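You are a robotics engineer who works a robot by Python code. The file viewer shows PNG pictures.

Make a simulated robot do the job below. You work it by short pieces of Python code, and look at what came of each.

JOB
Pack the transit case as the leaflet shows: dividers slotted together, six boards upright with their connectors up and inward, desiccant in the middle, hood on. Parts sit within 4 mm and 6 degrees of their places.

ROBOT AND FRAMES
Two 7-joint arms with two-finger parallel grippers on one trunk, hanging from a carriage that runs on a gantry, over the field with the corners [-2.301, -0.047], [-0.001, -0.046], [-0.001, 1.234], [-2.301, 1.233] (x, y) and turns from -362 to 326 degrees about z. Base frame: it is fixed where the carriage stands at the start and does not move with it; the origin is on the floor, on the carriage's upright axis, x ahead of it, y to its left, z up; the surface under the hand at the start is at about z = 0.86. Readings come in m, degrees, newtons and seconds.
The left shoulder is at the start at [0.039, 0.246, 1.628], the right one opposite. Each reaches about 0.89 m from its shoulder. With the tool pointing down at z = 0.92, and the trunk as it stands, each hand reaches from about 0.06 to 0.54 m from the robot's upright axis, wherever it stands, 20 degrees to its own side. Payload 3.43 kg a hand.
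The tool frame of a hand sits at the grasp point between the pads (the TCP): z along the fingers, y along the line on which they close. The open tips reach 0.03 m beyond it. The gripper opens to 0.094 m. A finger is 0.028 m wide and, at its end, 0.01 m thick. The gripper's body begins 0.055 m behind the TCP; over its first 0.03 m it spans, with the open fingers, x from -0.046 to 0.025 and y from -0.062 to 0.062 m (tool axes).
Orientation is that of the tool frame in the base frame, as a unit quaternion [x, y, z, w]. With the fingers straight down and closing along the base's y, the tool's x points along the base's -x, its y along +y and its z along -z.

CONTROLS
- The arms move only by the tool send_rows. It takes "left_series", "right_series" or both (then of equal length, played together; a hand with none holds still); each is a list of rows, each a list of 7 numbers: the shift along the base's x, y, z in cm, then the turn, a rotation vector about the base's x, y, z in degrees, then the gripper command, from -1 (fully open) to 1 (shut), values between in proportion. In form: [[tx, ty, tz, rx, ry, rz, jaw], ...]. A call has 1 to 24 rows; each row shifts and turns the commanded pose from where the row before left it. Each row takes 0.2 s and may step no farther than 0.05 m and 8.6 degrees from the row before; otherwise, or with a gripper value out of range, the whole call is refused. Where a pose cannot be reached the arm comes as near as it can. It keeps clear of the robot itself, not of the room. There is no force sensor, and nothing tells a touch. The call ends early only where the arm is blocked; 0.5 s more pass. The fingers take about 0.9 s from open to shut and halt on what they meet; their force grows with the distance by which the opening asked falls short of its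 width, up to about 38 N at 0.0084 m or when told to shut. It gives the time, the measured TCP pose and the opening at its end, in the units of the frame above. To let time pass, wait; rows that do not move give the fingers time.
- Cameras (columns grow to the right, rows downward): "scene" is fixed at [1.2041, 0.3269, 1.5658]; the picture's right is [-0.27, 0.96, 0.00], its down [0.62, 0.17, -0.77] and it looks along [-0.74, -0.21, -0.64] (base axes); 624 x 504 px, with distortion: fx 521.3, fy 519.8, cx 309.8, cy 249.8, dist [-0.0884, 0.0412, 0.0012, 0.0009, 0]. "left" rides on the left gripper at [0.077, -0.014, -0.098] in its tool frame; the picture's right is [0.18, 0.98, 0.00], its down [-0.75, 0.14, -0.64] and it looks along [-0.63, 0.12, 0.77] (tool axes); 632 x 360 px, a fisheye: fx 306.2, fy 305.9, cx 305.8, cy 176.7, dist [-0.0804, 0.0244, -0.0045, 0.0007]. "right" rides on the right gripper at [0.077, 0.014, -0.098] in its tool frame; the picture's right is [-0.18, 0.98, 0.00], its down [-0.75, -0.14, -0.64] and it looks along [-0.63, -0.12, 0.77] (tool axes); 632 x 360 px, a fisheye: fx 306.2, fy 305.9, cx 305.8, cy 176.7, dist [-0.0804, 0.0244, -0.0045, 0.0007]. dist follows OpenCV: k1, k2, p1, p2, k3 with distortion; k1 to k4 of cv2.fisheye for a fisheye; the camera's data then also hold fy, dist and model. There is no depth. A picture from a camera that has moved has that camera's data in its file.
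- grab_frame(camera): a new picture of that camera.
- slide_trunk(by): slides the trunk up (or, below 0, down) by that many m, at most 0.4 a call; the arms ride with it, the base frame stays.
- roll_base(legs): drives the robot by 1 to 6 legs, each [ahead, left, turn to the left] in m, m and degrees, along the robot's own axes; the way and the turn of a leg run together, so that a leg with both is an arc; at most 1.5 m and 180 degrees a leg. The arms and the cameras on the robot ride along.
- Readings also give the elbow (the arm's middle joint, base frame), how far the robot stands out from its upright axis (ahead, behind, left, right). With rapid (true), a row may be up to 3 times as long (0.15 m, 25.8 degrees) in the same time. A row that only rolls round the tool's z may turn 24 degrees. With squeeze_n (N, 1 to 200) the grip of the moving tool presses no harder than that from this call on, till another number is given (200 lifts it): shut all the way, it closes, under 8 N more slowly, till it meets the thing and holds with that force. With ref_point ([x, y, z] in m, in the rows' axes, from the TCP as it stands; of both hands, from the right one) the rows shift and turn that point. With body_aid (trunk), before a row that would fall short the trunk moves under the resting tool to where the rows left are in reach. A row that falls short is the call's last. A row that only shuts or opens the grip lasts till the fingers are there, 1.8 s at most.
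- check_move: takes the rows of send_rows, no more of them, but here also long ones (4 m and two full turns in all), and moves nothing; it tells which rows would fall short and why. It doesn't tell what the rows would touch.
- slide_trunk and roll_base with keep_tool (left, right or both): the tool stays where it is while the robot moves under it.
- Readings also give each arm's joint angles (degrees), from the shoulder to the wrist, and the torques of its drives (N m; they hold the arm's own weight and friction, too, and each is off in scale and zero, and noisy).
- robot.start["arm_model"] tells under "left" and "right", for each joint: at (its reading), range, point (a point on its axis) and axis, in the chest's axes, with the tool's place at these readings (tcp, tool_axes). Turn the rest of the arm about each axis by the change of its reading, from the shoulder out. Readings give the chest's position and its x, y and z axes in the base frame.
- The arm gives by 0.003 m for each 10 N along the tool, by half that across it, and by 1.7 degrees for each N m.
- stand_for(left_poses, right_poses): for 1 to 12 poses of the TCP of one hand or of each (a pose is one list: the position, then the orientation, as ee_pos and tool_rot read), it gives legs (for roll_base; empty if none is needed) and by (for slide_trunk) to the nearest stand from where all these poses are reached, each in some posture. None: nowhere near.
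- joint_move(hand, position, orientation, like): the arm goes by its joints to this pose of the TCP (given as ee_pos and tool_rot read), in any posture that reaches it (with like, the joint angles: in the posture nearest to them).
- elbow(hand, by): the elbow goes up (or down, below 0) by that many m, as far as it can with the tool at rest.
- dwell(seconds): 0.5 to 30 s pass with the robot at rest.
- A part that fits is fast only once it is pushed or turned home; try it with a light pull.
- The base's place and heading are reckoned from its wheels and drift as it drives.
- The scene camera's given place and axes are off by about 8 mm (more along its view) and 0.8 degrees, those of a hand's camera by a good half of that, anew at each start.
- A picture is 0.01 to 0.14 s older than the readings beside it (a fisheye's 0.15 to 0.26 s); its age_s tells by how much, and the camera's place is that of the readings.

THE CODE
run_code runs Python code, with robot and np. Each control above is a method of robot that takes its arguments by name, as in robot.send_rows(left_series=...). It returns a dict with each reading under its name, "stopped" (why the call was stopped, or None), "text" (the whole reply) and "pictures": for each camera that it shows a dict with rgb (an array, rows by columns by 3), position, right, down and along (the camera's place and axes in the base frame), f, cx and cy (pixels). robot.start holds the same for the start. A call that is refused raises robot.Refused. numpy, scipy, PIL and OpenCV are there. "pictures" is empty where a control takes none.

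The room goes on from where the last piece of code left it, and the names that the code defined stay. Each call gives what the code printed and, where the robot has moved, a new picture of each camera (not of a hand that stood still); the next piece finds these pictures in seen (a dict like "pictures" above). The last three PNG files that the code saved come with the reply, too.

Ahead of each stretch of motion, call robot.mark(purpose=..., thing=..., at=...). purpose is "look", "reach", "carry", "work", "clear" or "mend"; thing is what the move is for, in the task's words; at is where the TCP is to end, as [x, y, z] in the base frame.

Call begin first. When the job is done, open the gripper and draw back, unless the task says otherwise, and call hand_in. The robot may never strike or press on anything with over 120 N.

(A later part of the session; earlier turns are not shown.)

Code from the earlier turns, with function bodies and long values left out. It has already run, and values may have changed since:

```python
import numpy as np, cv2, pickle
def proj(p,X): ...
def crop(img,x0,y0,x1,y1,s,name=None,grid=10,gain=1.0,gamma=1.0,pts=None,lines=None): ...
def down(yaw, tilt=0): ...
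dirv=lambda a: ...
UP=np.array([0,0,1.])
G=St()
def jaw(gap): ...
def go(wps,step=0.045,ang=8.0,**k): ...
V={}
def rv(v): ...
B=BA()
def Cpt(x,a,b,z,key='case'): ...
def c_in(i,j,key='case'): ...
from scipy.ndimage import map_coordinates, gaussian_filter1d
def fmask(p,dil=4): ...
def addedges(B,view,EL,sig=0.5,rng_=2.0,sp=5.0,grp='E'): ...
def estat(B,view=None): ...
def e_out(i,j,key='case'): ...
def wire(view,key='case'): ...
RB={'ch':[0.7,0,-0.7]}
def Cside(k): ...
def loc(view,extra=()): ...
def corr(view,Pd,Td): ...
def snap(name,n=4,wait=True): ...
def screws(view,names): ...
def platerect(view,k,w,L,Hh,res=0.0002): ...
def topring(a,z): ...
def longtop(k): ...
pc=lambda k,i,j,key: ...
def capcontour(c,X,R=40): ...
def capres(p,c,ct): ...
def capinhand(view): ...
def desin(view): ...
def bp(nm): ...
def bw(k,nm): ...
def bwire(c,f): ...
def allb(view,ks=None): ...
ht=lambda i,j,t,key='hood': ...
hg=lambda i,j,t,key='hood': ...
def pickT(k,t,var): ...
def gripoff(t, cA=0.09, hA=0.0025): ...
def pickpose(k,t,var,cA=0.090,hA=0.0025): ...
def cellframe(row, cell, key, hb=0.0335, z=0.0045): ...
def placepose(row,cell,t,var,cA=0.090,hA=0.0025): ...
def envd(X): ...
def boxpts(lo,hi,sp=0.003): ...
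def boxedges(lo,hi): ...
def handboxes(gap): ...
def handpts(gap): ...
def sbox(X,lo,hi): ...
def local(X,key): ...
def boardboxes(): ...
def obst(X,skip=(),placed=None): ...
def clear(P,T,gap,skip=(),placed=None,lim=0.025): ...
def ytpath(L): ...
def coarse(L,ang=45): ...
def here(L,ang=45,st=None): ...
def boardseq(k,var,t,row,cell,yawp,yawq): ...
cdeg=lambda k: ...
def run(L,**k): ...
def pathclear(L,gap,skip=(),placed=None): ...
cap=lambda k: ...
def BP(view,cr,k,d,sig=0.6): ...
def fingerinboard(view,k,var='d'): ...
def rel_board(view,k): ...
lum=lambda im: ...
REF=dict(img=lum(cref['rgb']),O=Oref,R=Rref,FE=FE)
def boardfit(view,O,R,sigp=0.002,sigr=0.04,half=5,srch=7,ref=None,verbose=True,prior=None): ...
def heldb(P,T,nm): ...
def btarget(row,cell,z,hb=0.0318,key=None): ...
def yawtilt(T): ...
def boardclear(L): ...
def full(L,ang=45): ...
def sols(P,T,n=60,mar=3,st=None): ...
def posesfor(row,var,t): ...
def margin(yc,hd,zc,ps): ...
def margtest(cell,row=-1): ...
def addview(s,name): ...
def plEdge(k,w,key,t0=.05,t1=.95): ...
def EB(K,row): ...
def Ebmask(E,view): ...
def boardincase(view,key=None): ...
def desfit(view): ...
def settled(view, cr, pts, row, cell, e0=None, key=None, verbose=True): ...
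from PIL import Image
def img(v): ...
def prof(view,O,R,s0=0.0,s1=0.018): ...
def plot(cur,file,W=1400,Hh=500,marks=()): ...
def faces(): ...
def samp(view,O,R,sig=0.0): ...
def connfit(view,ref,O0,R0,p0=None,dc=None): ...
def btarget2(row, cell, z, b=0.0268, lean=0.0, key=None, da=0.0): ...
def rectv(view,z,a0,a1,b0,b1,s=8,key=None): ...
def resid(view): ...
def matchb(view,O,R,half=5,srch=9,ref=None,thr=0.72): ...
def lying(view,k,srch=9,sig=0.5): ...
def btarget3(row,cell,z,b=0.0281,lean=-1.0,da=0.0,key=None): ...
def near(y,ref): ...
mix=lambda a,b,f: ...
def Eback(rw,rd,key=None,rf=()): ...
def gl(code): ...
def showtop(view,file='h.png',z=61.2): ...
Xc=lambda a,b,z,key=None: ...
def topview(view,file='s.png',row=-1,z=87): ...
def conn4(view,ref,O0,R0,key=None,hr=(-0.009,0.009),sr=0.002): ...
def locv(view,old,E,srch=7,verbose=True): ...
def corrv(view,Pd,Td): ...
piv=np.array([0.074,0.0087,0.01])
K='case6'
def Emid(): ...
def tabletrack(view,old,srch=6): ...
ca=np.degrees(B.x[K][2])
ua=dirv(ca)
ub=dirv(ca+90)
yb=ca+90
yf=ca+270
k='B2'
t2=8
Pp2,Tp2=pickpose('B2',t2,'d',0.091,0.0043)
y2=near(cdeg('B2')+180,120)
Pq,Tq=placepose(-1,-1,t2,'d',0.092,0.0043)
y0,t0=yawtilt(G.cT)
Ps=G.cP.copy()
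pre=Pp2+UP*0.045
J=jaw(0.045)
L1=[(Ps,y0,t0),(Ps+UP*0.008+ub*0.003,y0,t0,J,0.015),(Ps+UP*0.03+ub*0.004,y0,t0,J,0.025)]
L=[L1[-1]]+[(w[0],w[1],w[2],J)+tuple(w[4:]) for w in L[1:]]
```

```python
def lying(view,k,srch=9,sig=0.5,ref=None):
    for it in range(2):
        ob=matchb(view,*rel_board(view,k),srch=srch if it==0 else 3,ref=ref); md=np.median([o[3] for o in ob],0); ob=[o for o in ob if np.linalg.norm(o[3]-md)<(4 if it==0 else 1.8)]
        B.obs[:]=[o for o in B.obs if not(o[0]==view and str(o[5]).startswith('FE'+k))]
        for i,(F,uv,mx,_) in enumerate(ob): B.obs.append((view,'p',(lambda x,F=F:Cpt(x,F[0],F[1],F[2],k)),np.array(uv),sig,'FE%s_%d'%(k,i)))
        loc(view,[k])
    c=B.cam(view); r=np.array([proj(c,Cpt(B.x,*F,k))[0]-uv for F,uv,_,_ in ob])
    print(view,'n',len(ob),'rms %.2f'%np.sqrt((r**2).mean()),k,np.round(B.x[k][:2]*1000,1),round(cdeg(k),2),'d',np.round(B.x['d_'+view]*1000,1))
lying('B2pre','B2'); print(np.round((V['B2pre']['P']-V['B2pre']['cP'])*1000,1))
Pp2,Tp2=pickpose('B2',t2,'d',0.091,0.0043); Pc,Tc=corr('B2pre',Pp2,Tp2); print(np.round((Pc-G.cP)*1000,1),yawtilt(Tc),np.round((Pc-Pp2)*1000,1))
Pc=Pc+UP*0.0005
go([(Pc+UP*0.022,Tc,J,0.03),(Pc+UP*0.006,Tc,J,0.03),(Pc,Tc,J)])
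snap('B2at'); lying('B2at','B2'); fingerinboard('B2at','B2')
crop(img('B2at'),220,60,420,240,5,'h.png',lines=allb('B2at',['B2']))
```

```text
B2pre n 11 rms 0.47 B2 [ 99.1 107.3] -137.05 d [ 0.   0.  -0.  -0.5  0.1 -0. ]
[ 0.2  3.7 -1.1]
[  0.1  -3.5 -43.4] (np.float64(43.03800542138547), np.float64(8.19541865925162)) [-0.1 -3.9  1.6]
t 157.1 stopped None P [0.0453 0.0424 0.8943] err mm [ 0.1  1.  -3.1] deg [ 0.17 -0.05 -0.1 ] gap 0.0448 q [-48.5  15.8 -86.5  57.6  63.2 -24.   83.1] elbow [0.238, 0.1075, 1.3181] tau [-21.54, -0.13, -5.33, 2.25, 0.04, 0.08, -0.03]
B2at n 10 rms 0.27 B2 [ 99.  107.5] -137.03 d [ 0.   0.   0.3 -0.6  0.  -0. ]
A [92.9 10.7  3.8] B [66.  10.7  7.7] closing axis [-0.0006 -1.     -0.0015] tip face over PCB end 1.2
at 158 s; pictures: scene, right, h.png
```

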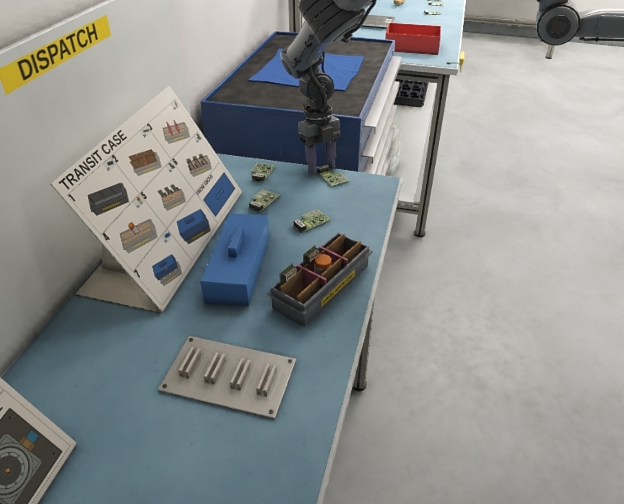

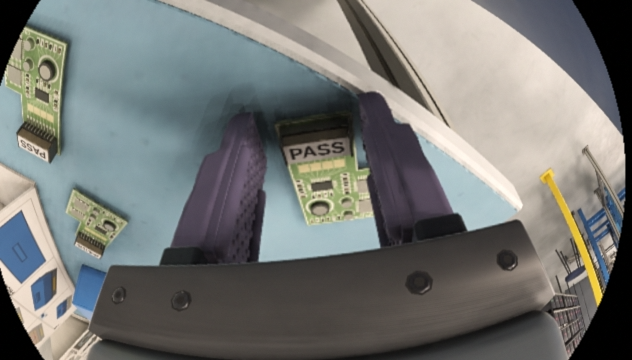

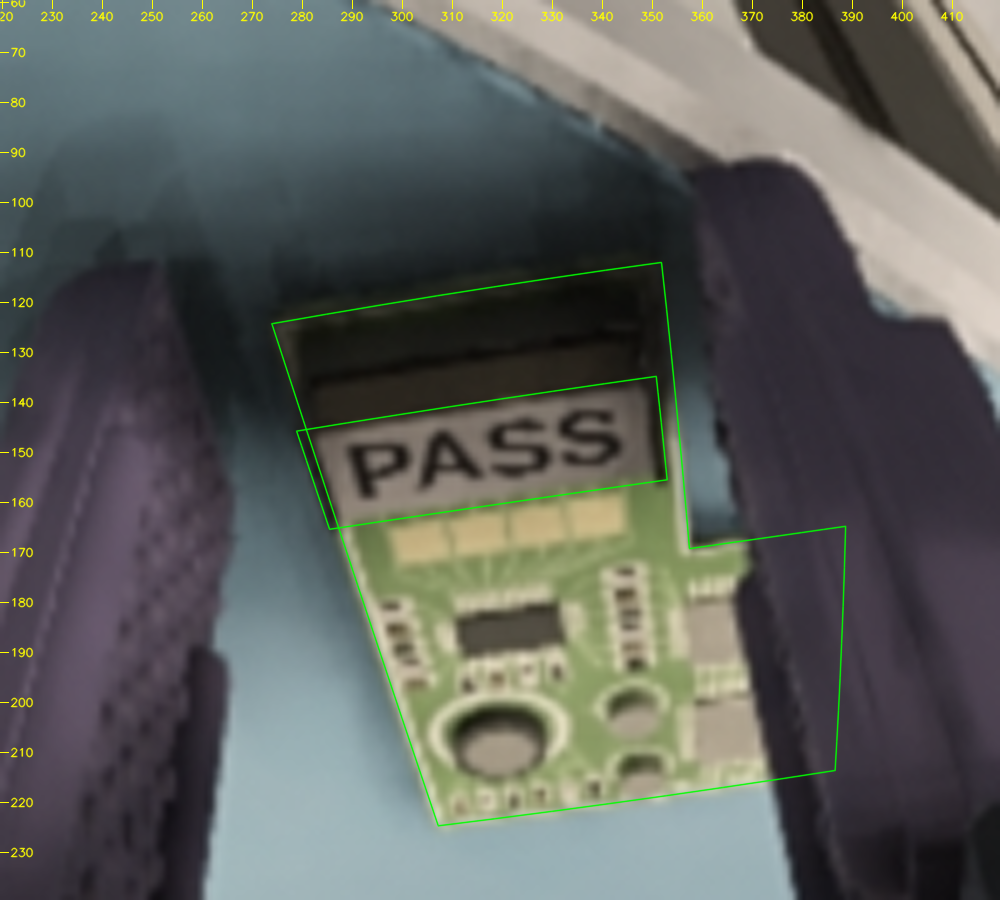

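```python
O0,R0=rel_board('B2at','B2'); c_=B.handcam(np.zeros(3),np.eye(3),base=V['B2at']['hand'])
REF2=dict(FE=list(REF['FE'])+[np.array(p)/1000 for p in ((53,19,4),(53,9,4),(53,-1,4),(30,11,4))],O=O0,R=R0,img=lum(c_['rgb']))
go([(G.cP,G.cT,1.0)],squeeze_n=22)
snap('B2grip',wait=False)
HO,HR=boardfit('B2grip',O0+R0@[0,0.002,0],R0,ref=REF2)
print('A in board',np.round(HR.T@(np.array([0.0136,0,0.0296])-HO)*1000,1))
crop(img('B2grip'),220,60,420,240,5,'h.png',gamma=0.7)
```

```text
t 159.2 stopped None P [0.0452 0.0423 0.8946] err mm [ 0.   0.9 -2.8] deg [-0.09 -0.03 -0.01] gap 0.0302 q [-48.5  15.9 -86.5  57.7  63.2 -24.   83.1] elbow [0.24, 0.1082, 1.3184] tau [-20.85, 0.35, -5.26, 1.95, 0.14, 0.01, -0.06]
B2grip n 16 ncc 0.94 rms px 0.20 shift mm [-0.4  0.   0.3] deg [0.03 0.19 1.02]
A in board [93.4  8.3  3.6]
at 159 s; pictures: scene, right, h.png
```

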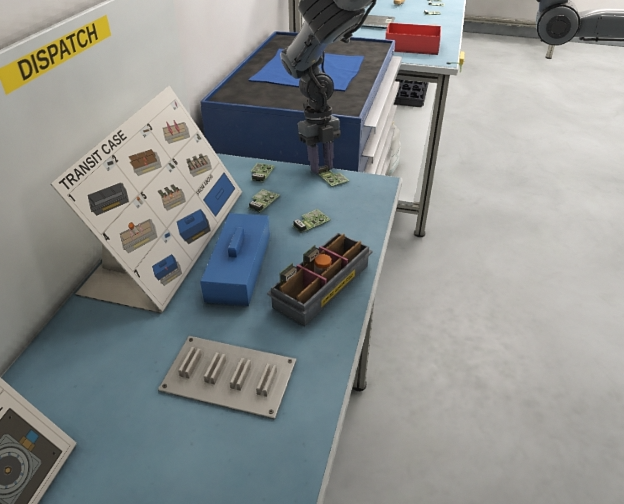

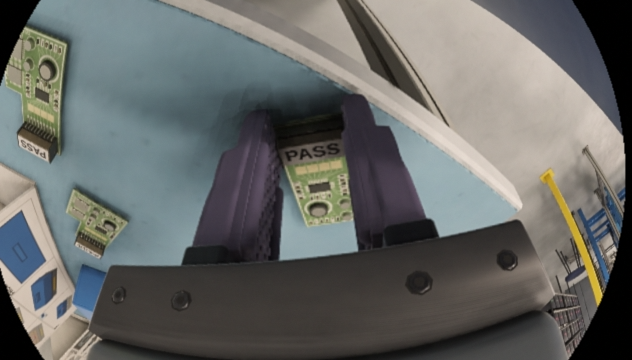

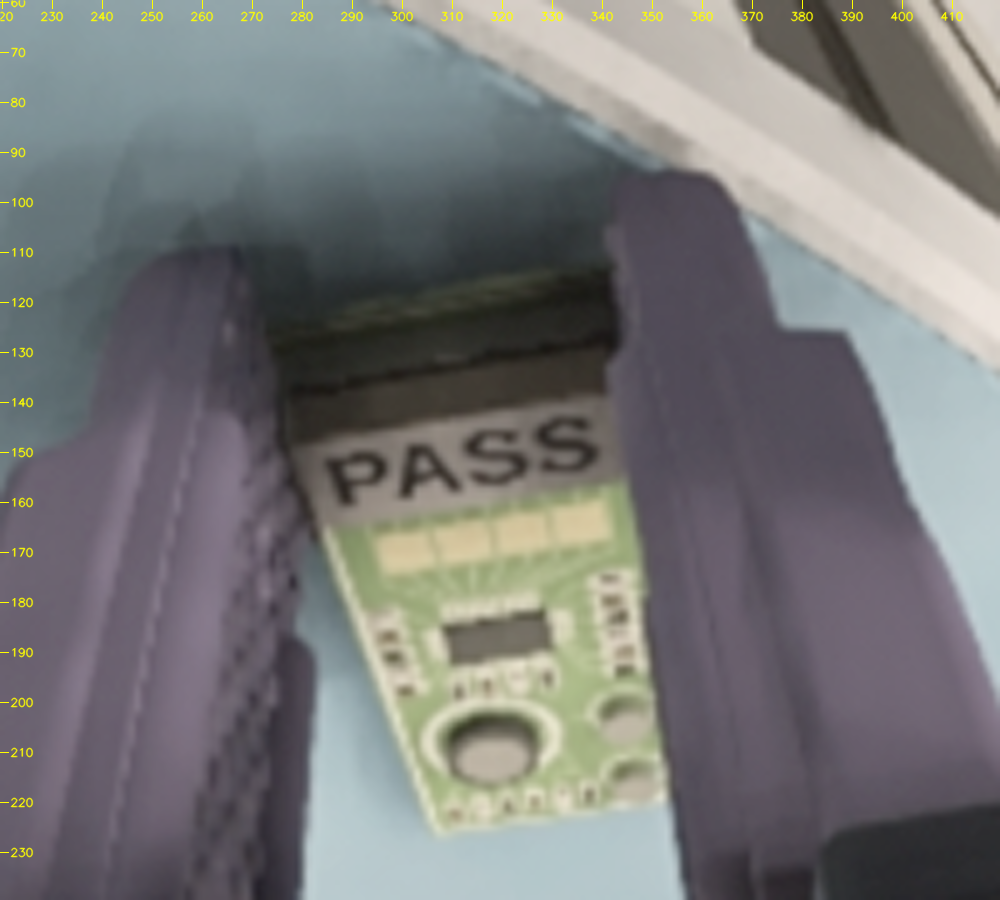

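```python
G.hold='B2'; G.onTable.discard('B2')
Ph,Th=btarget3(-1,-1,0.069,0.0278,0.0); yh,thh=yawtilt(Th); y0,t0=yawtilt(G.cT); Ps=G.cP.copy(); print(Ph,yh,thh)
L=[(Ps,y0,t0),(Ps+UP*0.03+np.array([0.004,0.002,0]),y0,t0,1.0,0.02),(np.r_[mix(Ps,Ph,0.2)[:2],0.975],mix(y0,yh,0.25),mix(t0,thh,0.25),1.0),(np.r_[mix(Ps,Ph,0.55)[:2],1.015],mix(y0,yh,0.7),mix(t0,thh,0.7),1.0),(Ph+UP*0.016-ua*0.05,yh,thh,1.0),(Ph+UP*0.009-ua*0.008,yh,thh,1.0),(Ph,yh,thh,1.0)]
print(len(ytpath(L)),'hand:',pathclear(L[1:],0.03),'| board:',boardclear(L[1:-1]),'|',boardclear(L[-2:]))
Pe,Te=btarget3(-1,-1,0.0035,0.0257,0); ye,te_=yawtilt(Te)
print(here(L+[(Pe,ye,te_)])); print(pathclear([(Pe+UP*0.01,ye,te_),(Pe,ye,te_)],0.03),'|',pathclear([(Pe+UP*0.01,ye,te_),(Pe,ye,te_)],0.044))
print(full([(Ph,yh,thh),(Pe,ye,te_)]) if False else '')
```

```text
[0.416  0.1775 1.0129] 67.36256777780886 -81.90310933029347
18 hand:  | board: case:16 | case:7 p-10:26
7 rows: ok
tip/case:7 fin/case:9 fin/des:13 tip/des:19 | fin/des:6 tip/case:7 fin/case:9 tip/des:13 fin/p-10:18 tip/p-10:18
at 159 s; pictures: scene
```

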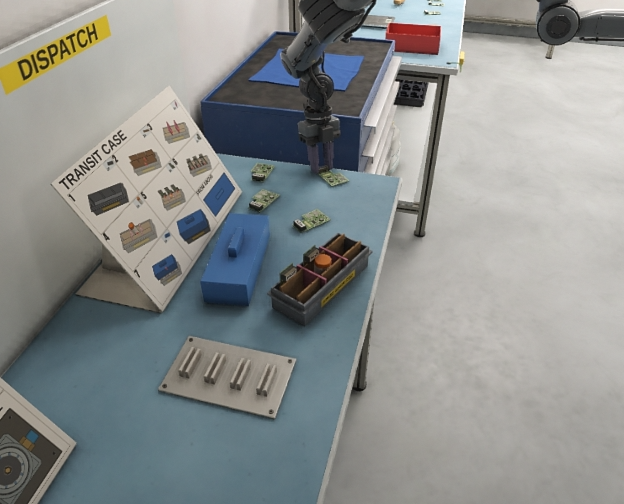

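```python
robot.mark(purpose='carry',thing='board',at=[float(v) for v in Pe])
run(L)
snap('B2hov'); HO,HR=boardfit('B2hov',HO,HR,ref=REF2)
crop(img('B2hov'),0,0,632,360,2,'h.png',grid=50,lines=wire('B2hov',K))
```

```text
t 163.4 stopped None P [0.4153 0.1766 1.0127] err mm [-0.7 -0.9 -0.2] deg [-0.01  0.1  -0.02] gap 0.0301 q [  33.4   52.4 -124.2   71.6  -79.7   25.7  107.7] elbow [0.5159, 0.4061, 1.3384] tau [2.41, 11.02, -0.16, 0.68, -2.33, 0.3, 0.01]
B2hov n 13 ncc 0.93 rms px 0.44 shift mm [-0.3  0.2 -0.6] deg [ 0.54 -0.07 -0.28]
at 164 s; pictures: scene, right, h.png
```

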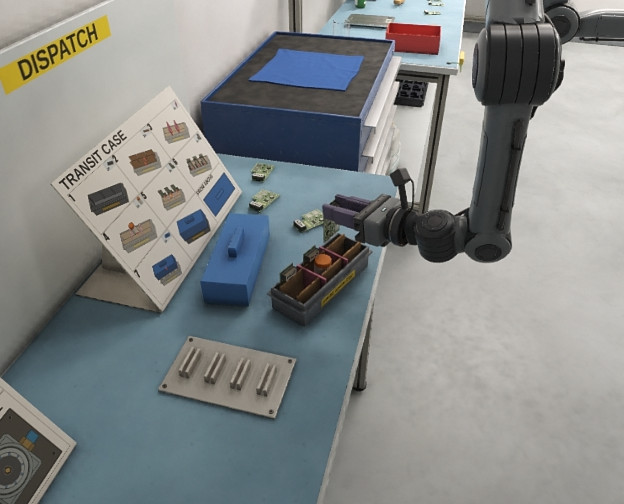

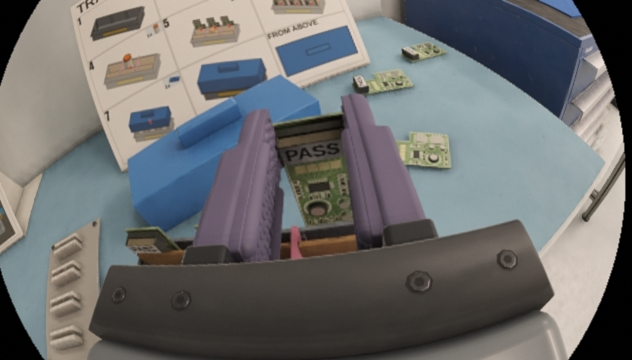

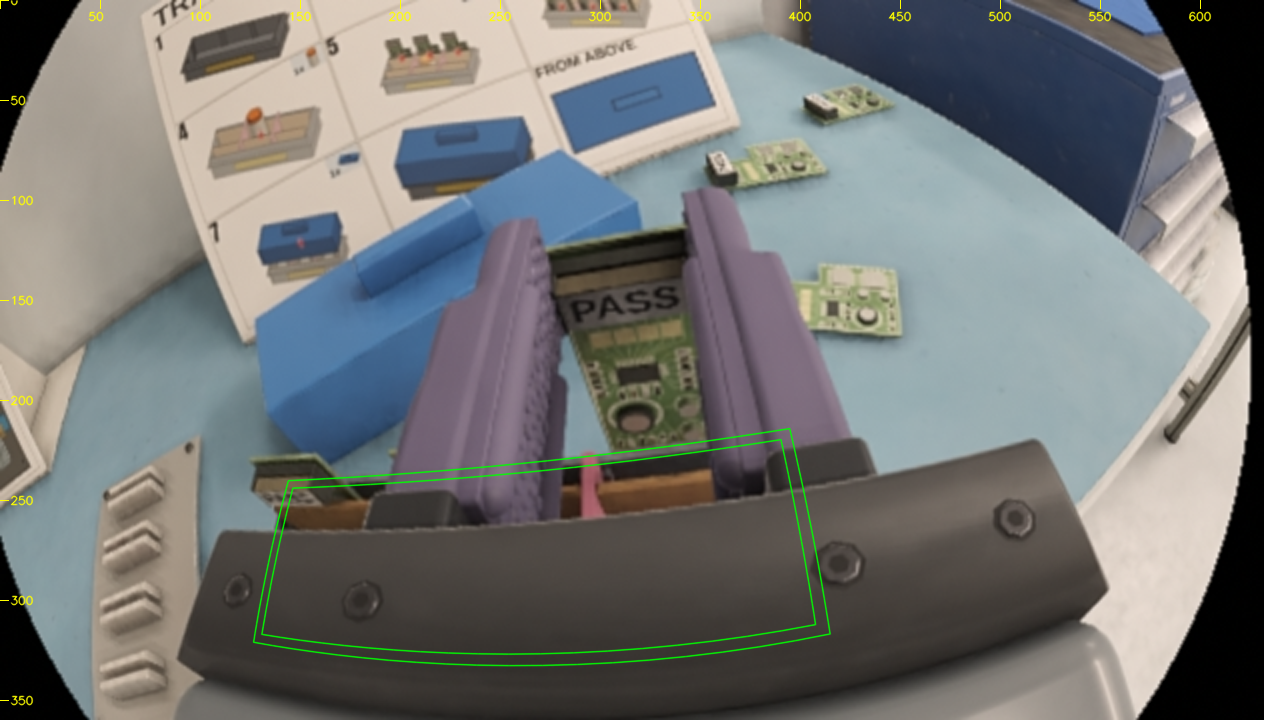

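```python
def crosspos(view,a0,b0=-30,b1=-5,key=None):
    im=rectv(view,62.3,a0-8,a0+8,b0,b1,10,key).astype(float); p=(im[...,0]-im[...,1]).mean(0); p=gaussian_filter1d(p,2); d=np.gradient(p); aa=a0+8-np.arange(len(p))/10
    return round(aa[np.argmax(d)],2),round(aa[np.argmin(d)],2)
for v,key in (('B4home','case5'),('B4rel3','case5'),('B6hov','case5'),('B6home','case5'),('B6m1','case5'),('B6rel2','case6'),('B2hov','case6')):
    print(v,'near',crosspos(v,-34,-31,-23,key),'far',crosspos(v,34,-31,-23,key))
def featobs(view,ks,srch=5):
    for k in ks:
        ob=matchb(view,*rel_board(view,k),srch=srch,half=4,thr=0.7,ref=REF2)
        B.obs[:]=[o for o in B.obs if not(o[0]==view and str(o[5]).startswith('FE'+k))]
        if len(ob)<3: print(k,'few',len(ob)); continue
        md=np.median([o[3] for o in ob],0); ob=[o for o in ob if np.linalg.norm(o[3]-md)<1.3]; print(k,len(ob),md)
        for i,(F,uv,mx,_) in enumerate(ob): B.obs.append((view,'p',(lambda x,F=F:Cpt(x,F[0],F[1],F[2],k)),np.array(uv),1.5,'FE%s_%d'%(k,i)))
featobs('B2hov',['B5','B3','B1']); screws('B2hov',['snb'])
crop(img('B2hov'),270,200,380,270,10,'h.png',lines=wire('B2hov',K),gamma=0.7)
```

```text
B4home near (np.float64(-31.4), np.float64(-36.0)) far (np.float64(37.9), np.float64(33.3))
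B4rel3 near (np.float64(-32.0), np.float64(-36.7)) far (np.float64(37.3), np.float64(32.8))
B6hov near (np.float64(-27.2), np.float64(-32.6)) far (np.float64(36.3), np.float64(29.9))
B6home near (np.float64(-32.0), np.float64(-36.7)) far (np.float64(26.4), np.float64(28.9))
B6m1 near (np.float64(-32.7), np.float64(-36.6)) far (np.float64(35.3), np.float64(29.2))
B6rel2 near (np.float64(-32.2), np.float64(-36.6)) far (np.float64(33.6), np.float64(30.5))
B2hov near (np.float64(-31.6), np.float64(-37.7)) far (np.float64(41.6), np.float64(34.9))
B5 6 [-0.75 -0.75]
B3 4 [-1.  -0.5]
B1 3 [-1.25  0.25]
snb [ 94.3 223.9] [-0.1 -0.3]
at 164 s; pictures: h.png
```

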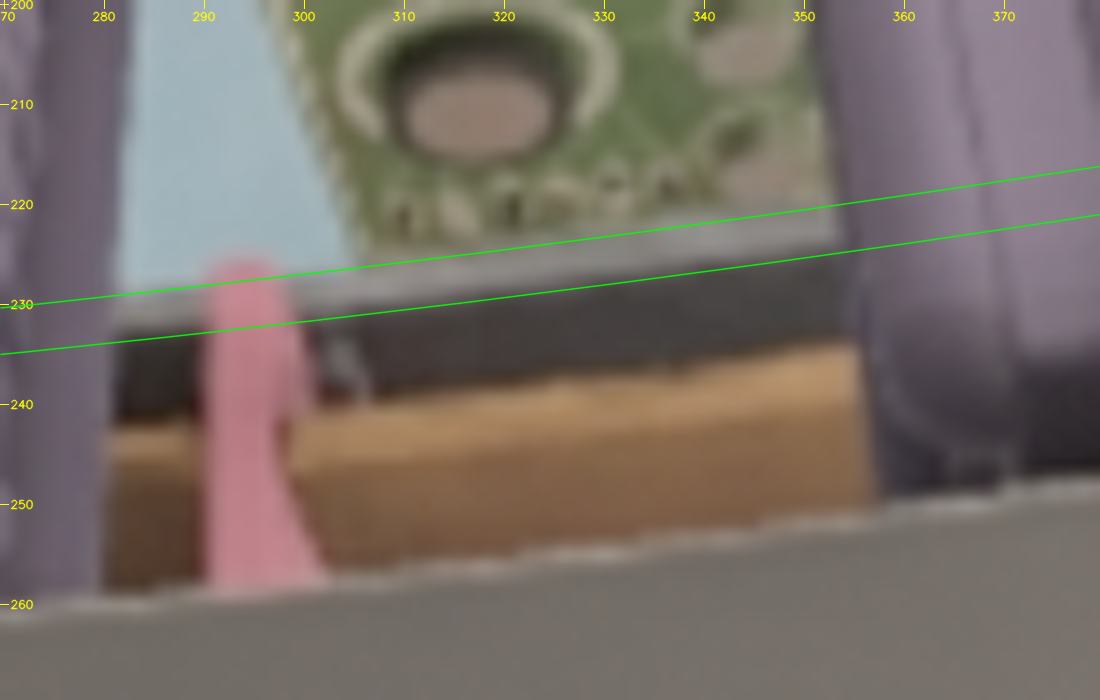

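```python
RG={'ch':[0.7,-0.7,0]}
def Enear(rw=(0.12,0.29),b1=-5):
    return [('wi0',c_in(-1,-1,K),c_in(1,-1,K),{'t0':rw[0],'t1':rw[1]}),plEdge('rL1',-1,K,*rw),('xn',Xc(-32.2,-31,62.3),Xc(-32.2,b1,62.3),RG)]
E=Enear(b1=-12); addedges(B,'B2hov',E,0.5,3.0); loc('B2hov'); addedges(B,'B2hov',E); loc('B2hov'); B.show(['d_B2hov']); estat(B,'B2hov')
boardincase('B2hov'); showtop('B2hov')
```

```text
d_B2hov [-3.5  5.5  4.9 -6.8 12.3 -5.2] +- [1.2 1.  0.8 2.3 2.1 2.8]
PCB corners (bottom +s, bottom -s, top +s): [[-49.2, -26.2, 72.6], [-101.1, -26.4, 73.8], [-47.3, -25.0, 156.2]]
at 164 s; pictures: h.png
```

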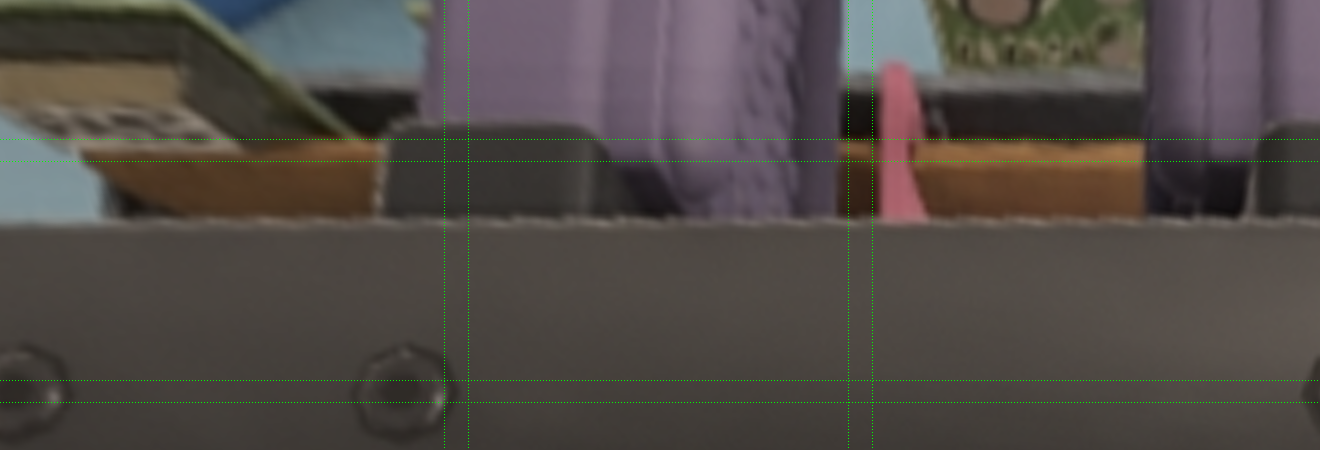

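```python
v='B2hov'
B.obs[:]=[o for o in B.obs if not(o[0]==v and o[1]=='l')]; B.x['d_'+v][:]=0
loc(v); B.show(['d_'+v])
for r in resid(v): print(r[0],np.round(r[1],1),end=' ; ')
print()
addedges(B,v,E,0.5,2.5); estat(B,v)
mk_=fmask(B.cam(v),1); Image.fromarray((img(v)*(0.5+0.5*(~mk_.astype(bool)))[...,None]).astype(np.uint8)).resize((1264,720)).save('h.png')
```

```text
d_B2hov [-3.3  5.5  4.8 -6.8 12.2 -4.2] +- [1.2 1.  0.8 2.3 2.1 2.8]
[-250. -372.    5.] [  6.3 -96.7] ; [-280. -390.    4.] [ -11.8 -100.3] ; [-240. -359.    4.] [ 17.  -97.1] ; [-236. -369.    4.] [ 13.3 -92.4] ; [-232. -378.    4.] [  9.2 -88.6] ; [-258. -375.    4.] [  3.7 -97.2] ; [-250. -372.    5.] [ 36.9 -26.2] ; [-240. -359.    4.] [ 42.1 -27.4] ; [-236. -369.    4.] [ 40.7 -26. ] ; [-258. -375.    4.] [ 35.9 -26. ] ; [-256. -361.    4.] [-4.2  5.3] ; [-240. -359.    4.] [-3.9  5.3] ; [-236. -369.    4.] [-4.1  5.3] ; [256. -97.   5.] [-1.3  1.3] ;
at 164 s; pictures: h.png
```

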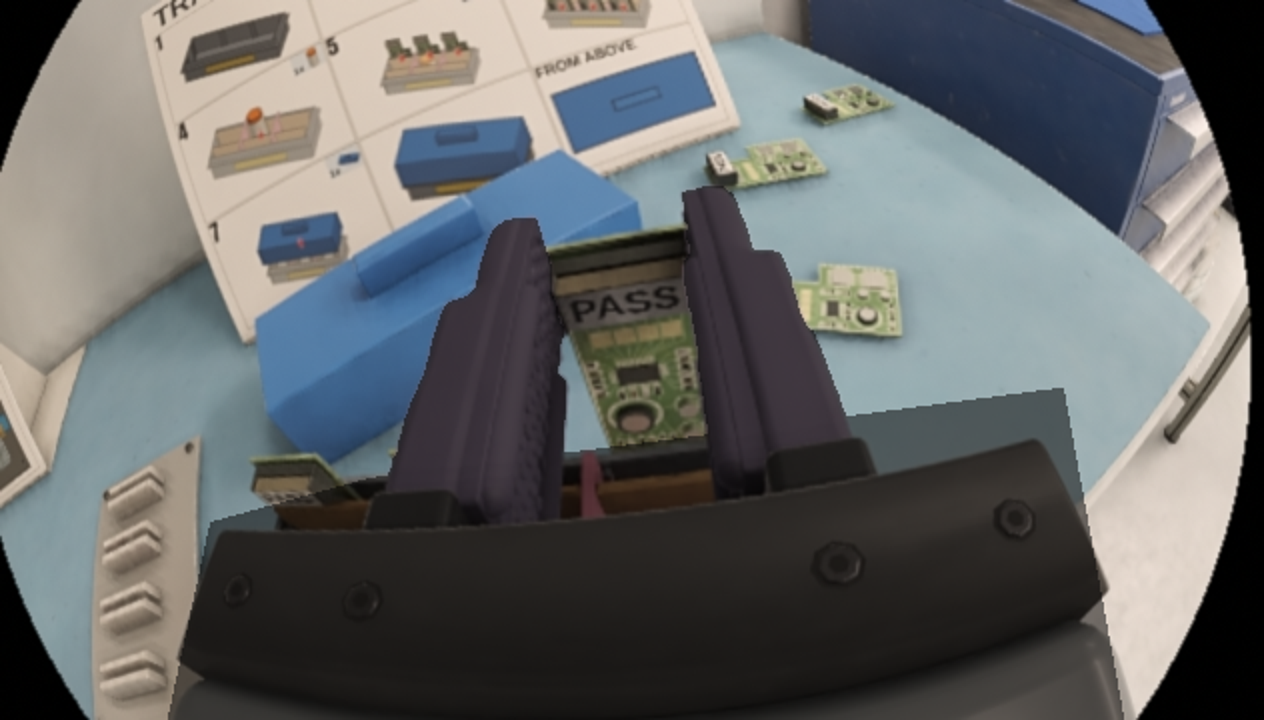

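```python
fmask_old=fmask; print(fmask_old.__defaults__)
def fmask(c,dil=3):
    if c['rgb'].shape[0]!=360: return fmask_old(c,dil)
    I=cv2.GaussianBlur(c['rgb'].astype(np.float32),(0,0),1.0); R_,G_,B_=I[...,0],I[...,1],I[...,2]
    m=((B_-G_>4)&(R_-G_>2)&(R_-B_<0.12*R_)).astype(np.uint8); m=cv2.morphologyEx(m,cv2.MORPH_OPEN,np.ones((3,3),np.uint8))
    n,lab,st,_=cv2.connectedComponentsWithStats(m); m=np.isin(lab,[i for i in range(1,n) if st[i,4]>1200]).astype(np.uint8); m=cv2.morphologyEx(m,cv2.MORPH_CLOSE,np.ones((7,7),np.uint8))
    row=np.nonzero(m[225,150:300])[0]; xl=150+(row.min() if len(row) else 40); row=np.nonzero(m[208,330:480])[0]; xr=330+(row.max() if len(row) else 90)
    cv2.fillPoly(m,[np.array([(86,332),(108,264),(200,264),(280,258),(360,248),(440,235),(520,217),(558,290),(565,360),(80,360)]),np.array([(xl-20,244),(xl+32,242),(xl+36,268),(xl-22,268)]),np.array([(xr-40,222),(xr+16,215),(xr+22,242),(xr-40,250)])],1)
    return cv2.dilate(m,np.ones((2*dil+1,2*dil+1),np.uint8)).astype(bool)
def featobs(view,ks,srch=5):
    for k in ks:
        ob=matchb(view,*rel_board(view,k),srch=srch,half=4,thr=0.7,ref=REF2)
        B.obs[:]=[o for o in B.obs if not(o[0]==view and str(o[5]).startswith('FE'+k))]
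        if len(ob)<3: print(k,'few',len(ob)); continue
        md=np.median([o[3] for o in ob],0); ob=[o for o in ob if np.linalg.norm(o[3]-md)<1.3]; print(k,len(ob),md)
        for i,(F,uv,mx,_) in enumerate(ob): B.obs.append((view,'p',(lambda x,F=F,k=k:Cpt(x,F[0],F[1],F[2],k)),np.array(uv),1.5,'FE%s_%d'%(k,i)))
B.x['d_'+v][:]=0; featobs(v,['B5','B3','B1']); loc(v); B.show(['d_'+v])
addedges(B,v,E,0.5,2.5); loc(v); addedges(B,v,E); loc(v); B.show(['d_'+v]); estat(B,v); boardincase(v); showtop(v,'s.png')
mk_=fmask(B.cam(v),2); Image.fromarray((img(v)*(0.5+0.5*(~mk_))[...,None]).astype(np.uint8)).resize((1264,720)).save('h.png')
```

```text
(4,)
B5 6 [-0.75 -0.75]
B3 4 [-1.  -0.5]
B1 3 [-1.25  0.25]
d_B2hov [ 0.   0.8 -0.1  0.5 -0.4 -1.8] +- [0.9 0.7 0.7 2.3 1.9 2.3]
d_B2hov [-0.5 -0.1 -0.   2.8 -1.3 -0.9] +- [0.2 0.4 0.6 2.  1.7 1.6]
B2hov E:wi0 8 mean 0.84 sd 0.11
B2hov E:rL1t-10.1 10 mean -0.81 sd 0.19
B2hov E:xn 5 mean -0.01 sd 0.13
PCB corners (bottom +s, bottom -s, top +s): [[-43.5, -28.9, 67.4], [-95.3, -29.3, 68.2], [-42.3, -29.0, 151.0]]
at 164 s; pictures: s.png, h.png
```

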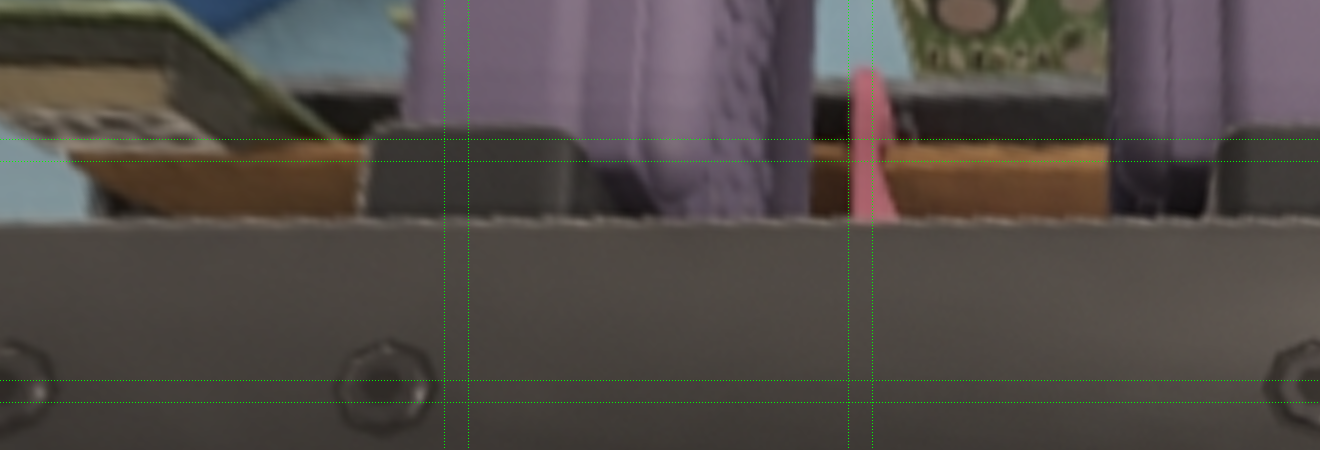

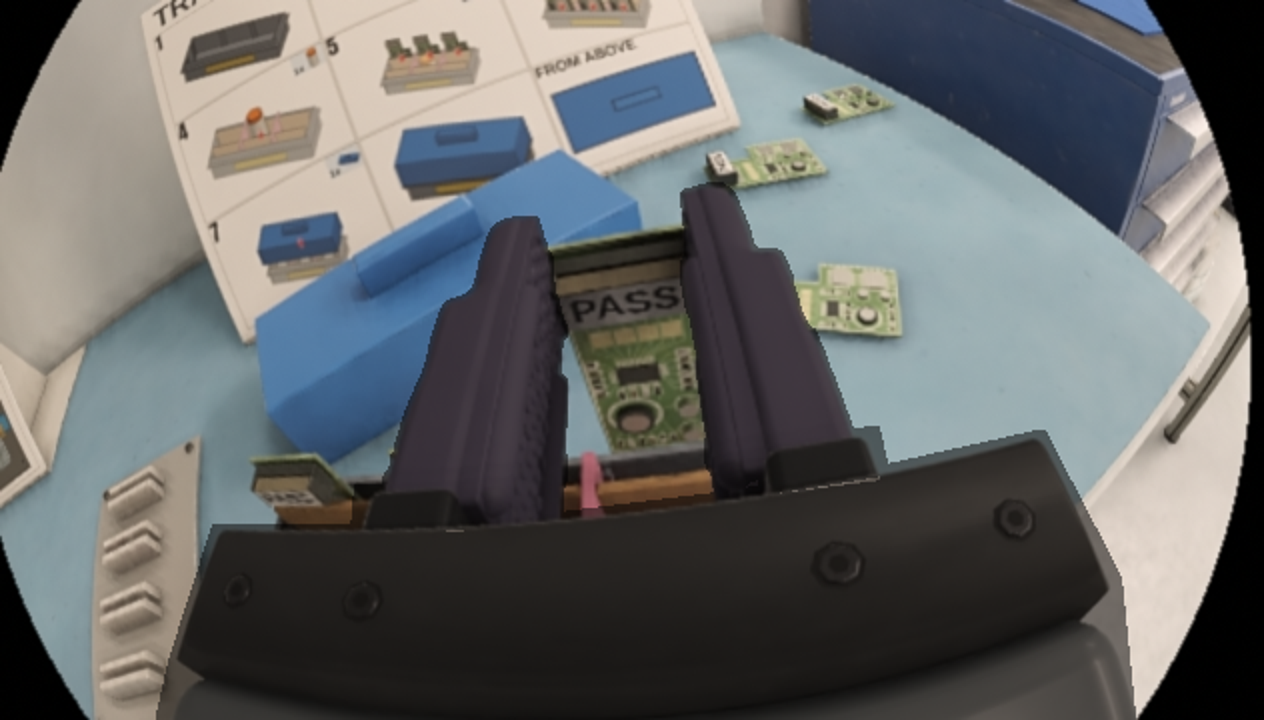

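```python
W=[corr('B2hov',*btarget3(-1,-1,z,b,l,da=-0.0003)) for z,b,l in ((0.056,0.0276,0.0),(0.022,0.0274,0.0),(0.0105,0.0267,0.0))]
go([(W[0][0],W[0][1],1.0,0.012),(W[1][0],W[1][1],1.0,0.012),(W[2][0],W[2][1],1.0,0.006)])
v='B2low'; snap(v); featobs(v,['B5','B3','B1']); screws(v,['snb']); loc(v)
crop(img(v),0,0,632,360,2,'h.png',grid=50,lines=wire(v,K))
```

```text
t 165.6 stopped None P [0.4161 0.1798 0.9536] err mm [-0.8  0.1 -2.1] deg [ 0.14 -0.24  0.01] gap 0.0301 q [  26.9   39.1 -127.1   49.3  -78.9   34.7  100.7] elbow [0.4606, 0.4193, 1.2825] tau [2.86, 10.43, -0.49, 0.06, -2.24, 0.14, 0.04]
B5 5 [-1. -1.]
B3 5 [-0.75 -0.25]
B1 3 [-3.    1.25]
snb [ 71.4 199.9] [ 0.8 -0.4]
at 166 s; pictures: scene, right, h.png
```

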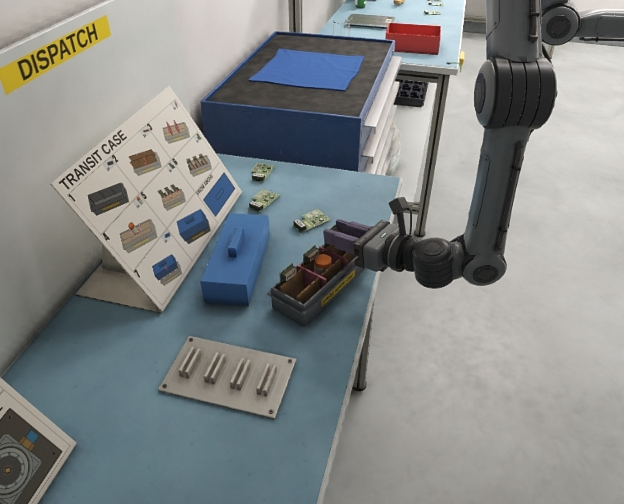

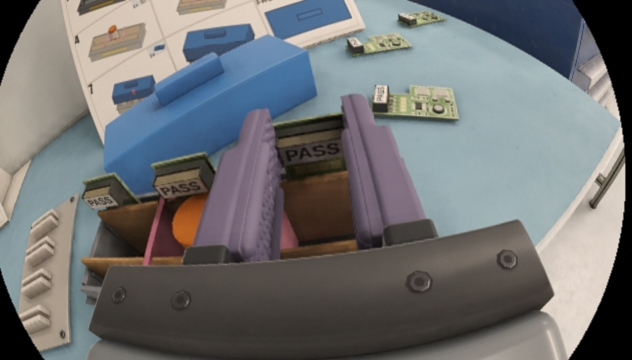

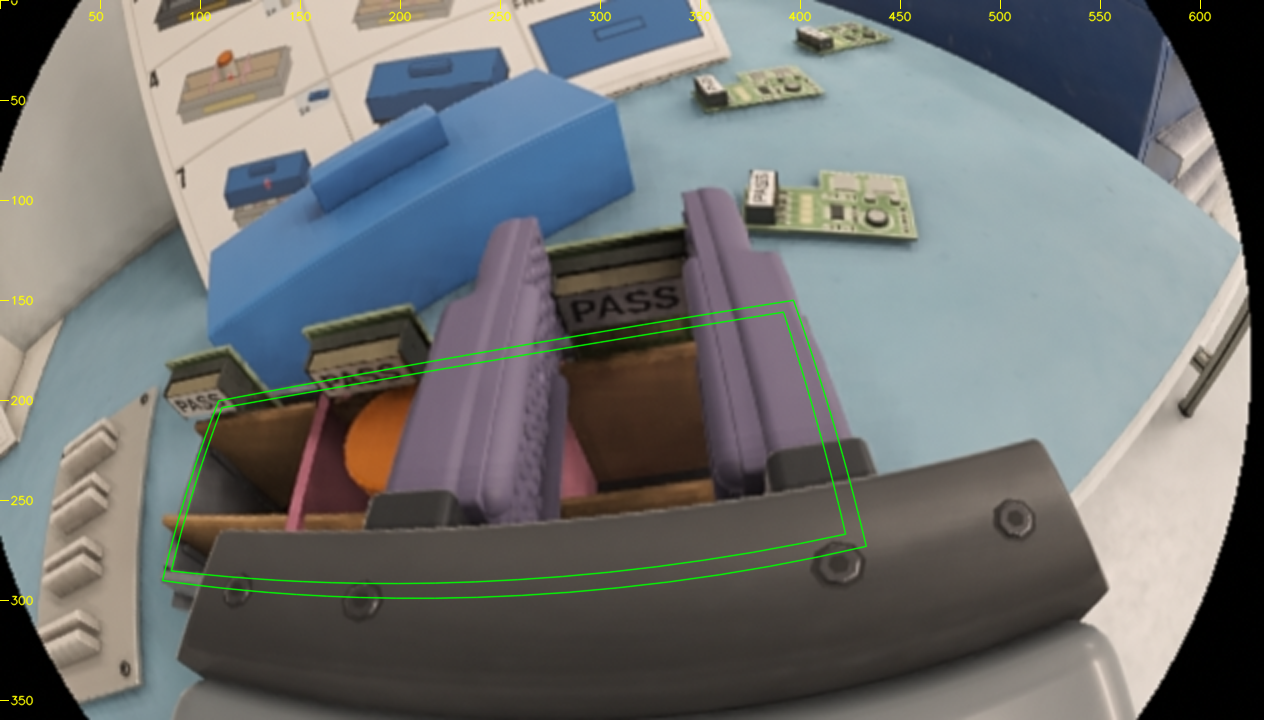

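```python
screws(v,['snf'])
E=[plEdge('rL1',-1,K,0.08,0.25),plEdge('rL2',-1,K,0.1,0.25),plEdge('rL2',-1,K,0.7,0.95),('xf',Xc(36.8,-15,62.3),Xc(36.8,16,62.3),RG),('faro',e_out(1,-1,K),e_out(1,1,K),{**RB,'t0':.35,'t1':.65})]
addedges(B,v,E,0.5,2.5); loc(v); addedges(B,v,E); loc(v); B.show(['d_'+v]); estat(B,v); boardincase(v); showtop(v,'s.png'); topview(v,'h.png'); _=conn4(v,'B2hov',HO,HR,hr=(-0.002,0.002))
```

```text
snf [ 62.7 333.6] [-0.7  0.5]
d_B2low [-0.3  1.8  1.3  0.6  2.7  2. ] +- [0.3 0.3 0.3 1.7 1.3 1.1]
B2low E:rL1t-10.1 8 mean -0.70 sd 0.39
B2low E:rL2t-10.1 10 mean 0.15 sd 0.10
B2low E:rL2t-10.7 11 mean 0.43 sd 0.08
B2low E:xf 9 mean -0.06 sd 0.10
B2low E:faro 6 mean 0.20 sd 0.05
PCB corners (bottom +s, bottom -s, top +s): [[-43.5, -24.7, 11.3], [-95.4, -24.8, 11.2], [-43.6, -24.8, 94.9]]
B2low shift [-0.14  0.03 -0.21] deg [ 0.01 -0.39] rms 0.16 foot [-69.4 -25.4  11.1] top [-69.6 -25.   94.7] lean(in) 0.3
at 166 s; pictures: s.png, h.png
```

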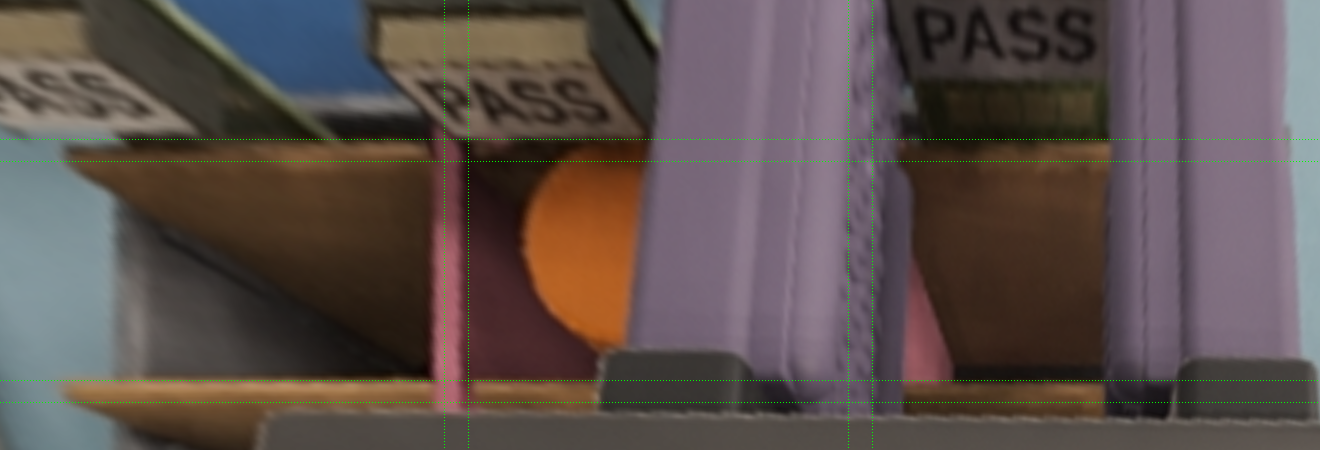

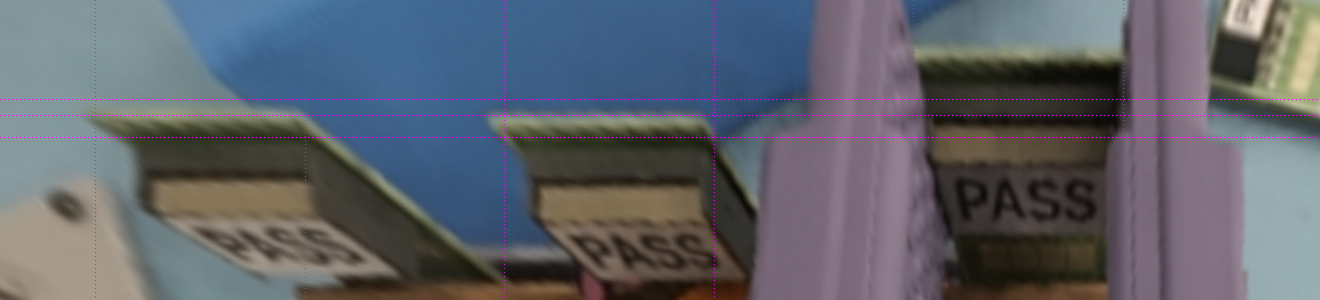

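```python
HR1,HO1=HR.copy(),HO.copy(); HR=HR1@rv([0,np.radians(-0.2),0]); HO=HO1+HR1@(piv+[-0.0001,0,-0.0001])-HR@piv
Pc,Tc=corr('B2low',*btarget3(-1,-1,0.0038,0.0260,0.6,da=-0.0003)); print(np.round(np.array([ua,ub,UP])@(Pc-G.cP)*1000,1))
go([(mix(G.cP,Pc,0.8)+UP*0.0015,Tc,1.0),(Pc,Tc,1.0)])
v='B2home'; snap(v); featobs(v,['B5','B3']); screws(v,['snb','snf']); loc(v); addedges(B,v,E,0.5,2.5); loc(v); addedges(B,v,E); loc(v); B.show(['d_'+v]); estat(B,v); boardincase(v); topview(v,'h.png'); _=conn4(v,'B2low',HO,HR,hr=(-0.002,0.002))
```

```text
[ 1.2 -0.2 -7.6]
t 166.7 stopped None P [0.4179 0.1798 0.9472] err mm [-0.   0.8 -0.9] deg [-0.26  0.14  0.1 ] gap 0.0301 q [  25.3   35.2 -130.    42.8  -79.7   39.1   97.4] elbow [0.4415, 0.4204, 1.2679] tau [2.8, 8.96, -0.23, -1.09, -1.12, -0.16, 0.19]
B5 5 [-0.5  -0.25]
B3 5 [-0.25  0.25]
snb [ 68.4 196.6] [1.  0.6]
snf [ 55.  331.2] [0.4 1. ]
d_B2home [0.1 0.  0.6 0.5 0.6 2. ] +- [0.3 0.3 0.3 1.8 1.3 1.2]
B2home E:rL2t-10.1 4 mean -0.43 sd 0.15
B2home E:rL2t-10.7 11 mean 0.46 sd 0.09
B2home E:xf 9 mean -0.08 sd 0.10
B2home E:faro 6 mean 0.07 sd 0.04
PCB corners (bottom +s, bottom -s, top +s): [[-41.8, -26.9, 4.0], [-93.7, -27.0, 4.1], [-41.7, -25.3, 87.6]]
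B2home shift [ 0.11 -0.01  0.1 ] deg [ 0.03 -0.26] rms 0.24 foot [-67.8 -27.2   4.2] top [-67.6 -25.3  87.8] lean(in) 1.3
at 167 s; pictures: scene, right, h.png
```

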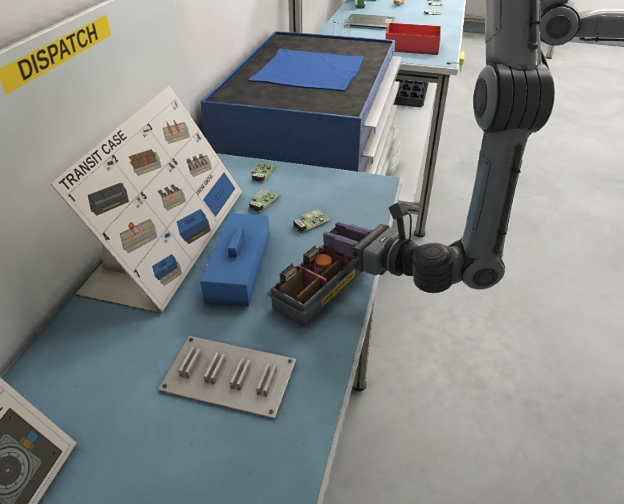

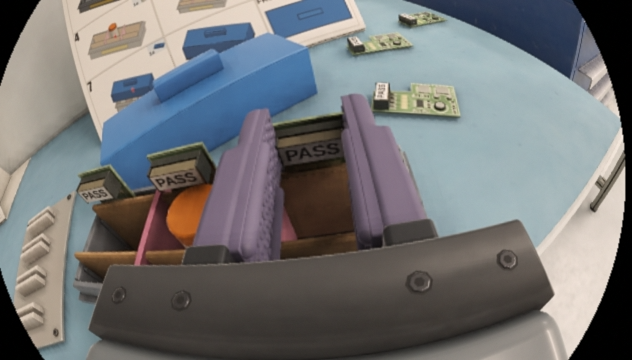

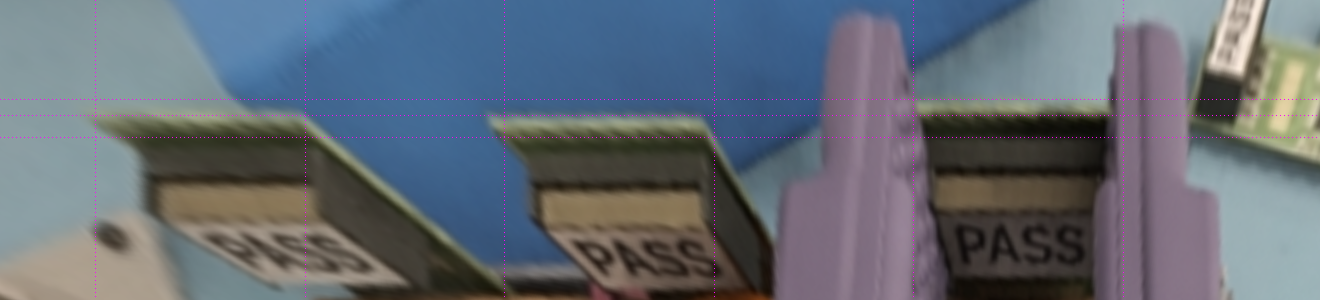

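```python
Pc,Tc=corr('B2home',*btarget3(-1,-1,0.0041,0.0256,0.3,da=-0.0001)); print(np.round(np.array([ua,ub,UP])@(Pc-G.cP)*1000,1),yawtilt(Tc),yawtilt(G.cT))
go([(Pc,Tc,1.0)])
def locB2(v):
    featobs(v,['B5','B3']); screws(v,['snb','snf']); loc(v); addedges(B,v,E,0.5,2.5); loc(v); addedges(B,v,E); loc(v); B.show(['d_'+v]); estat(B,v)
v='B2h2'; snap(v); locB2(v); boardincase(v); topview(v,'h.png'); _=conn4(v,'B2home',HO,HR,hr=(-0.002,0.002))
```

```text
[-0.6  0.2  0.5] (np.float64(66.52996097672806), np.float64(-81.68880199874381)) (np.float64(66.7331761165352), np.float64(-82.42082870013601))
t 167.8 stopped None P [0.4177 0.1794 0.9476] err mm [ 0.2 -0.1 -1. ] deg [-0.3   0.22 -0.02] gap 0.0301 q [  25.6   36.6 -128.6   44.7  -79.2   37.6   98.3] elbow [0.4455, 0.4213, 1.2696] tau [3.86, 9.55, -0.05, -0.78, -1.54, 0.1, 0.1]
B5 5 [ 0.    -0.125]
B3 4 [0.375 0.375]
snb [ 67.5 197.7] [0.8 0.3]
snf [ 56.5 333.1] [-0.1  0.7]
d_B2h2 [ 0.2 -0.3  0.2 -0.1  1.4  3.2] +- [0.3 0.3 0.3 1.8 1.3 1.2]
B2h2 E:rL2t-10.1 9 mean -0.24 sd 0.09
B2h2 E:rL2t-10.7 11 mean 0.42 sd 0.08
B2h2 E:xf 9 mean -0.09 sd 0.12
B2h2 E:faro 6 mean 0.09 sd 0.05
PCB corners (bottom +s, bottom -s, top +s): [[-42.0, -26.2, 3.9], [-93.9, -26.0, 4.0], [-42.0, -25.7, 87.5]]
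B2h2 shift [0.01 0.01 0.01] deg [0.04 0.05] rms 0.07 foot [-67.9 -26.    4. ] top [-67.9 -25.6  87.5] lean(in) 0.3
at 168 s; pictures: scene, h.png
```

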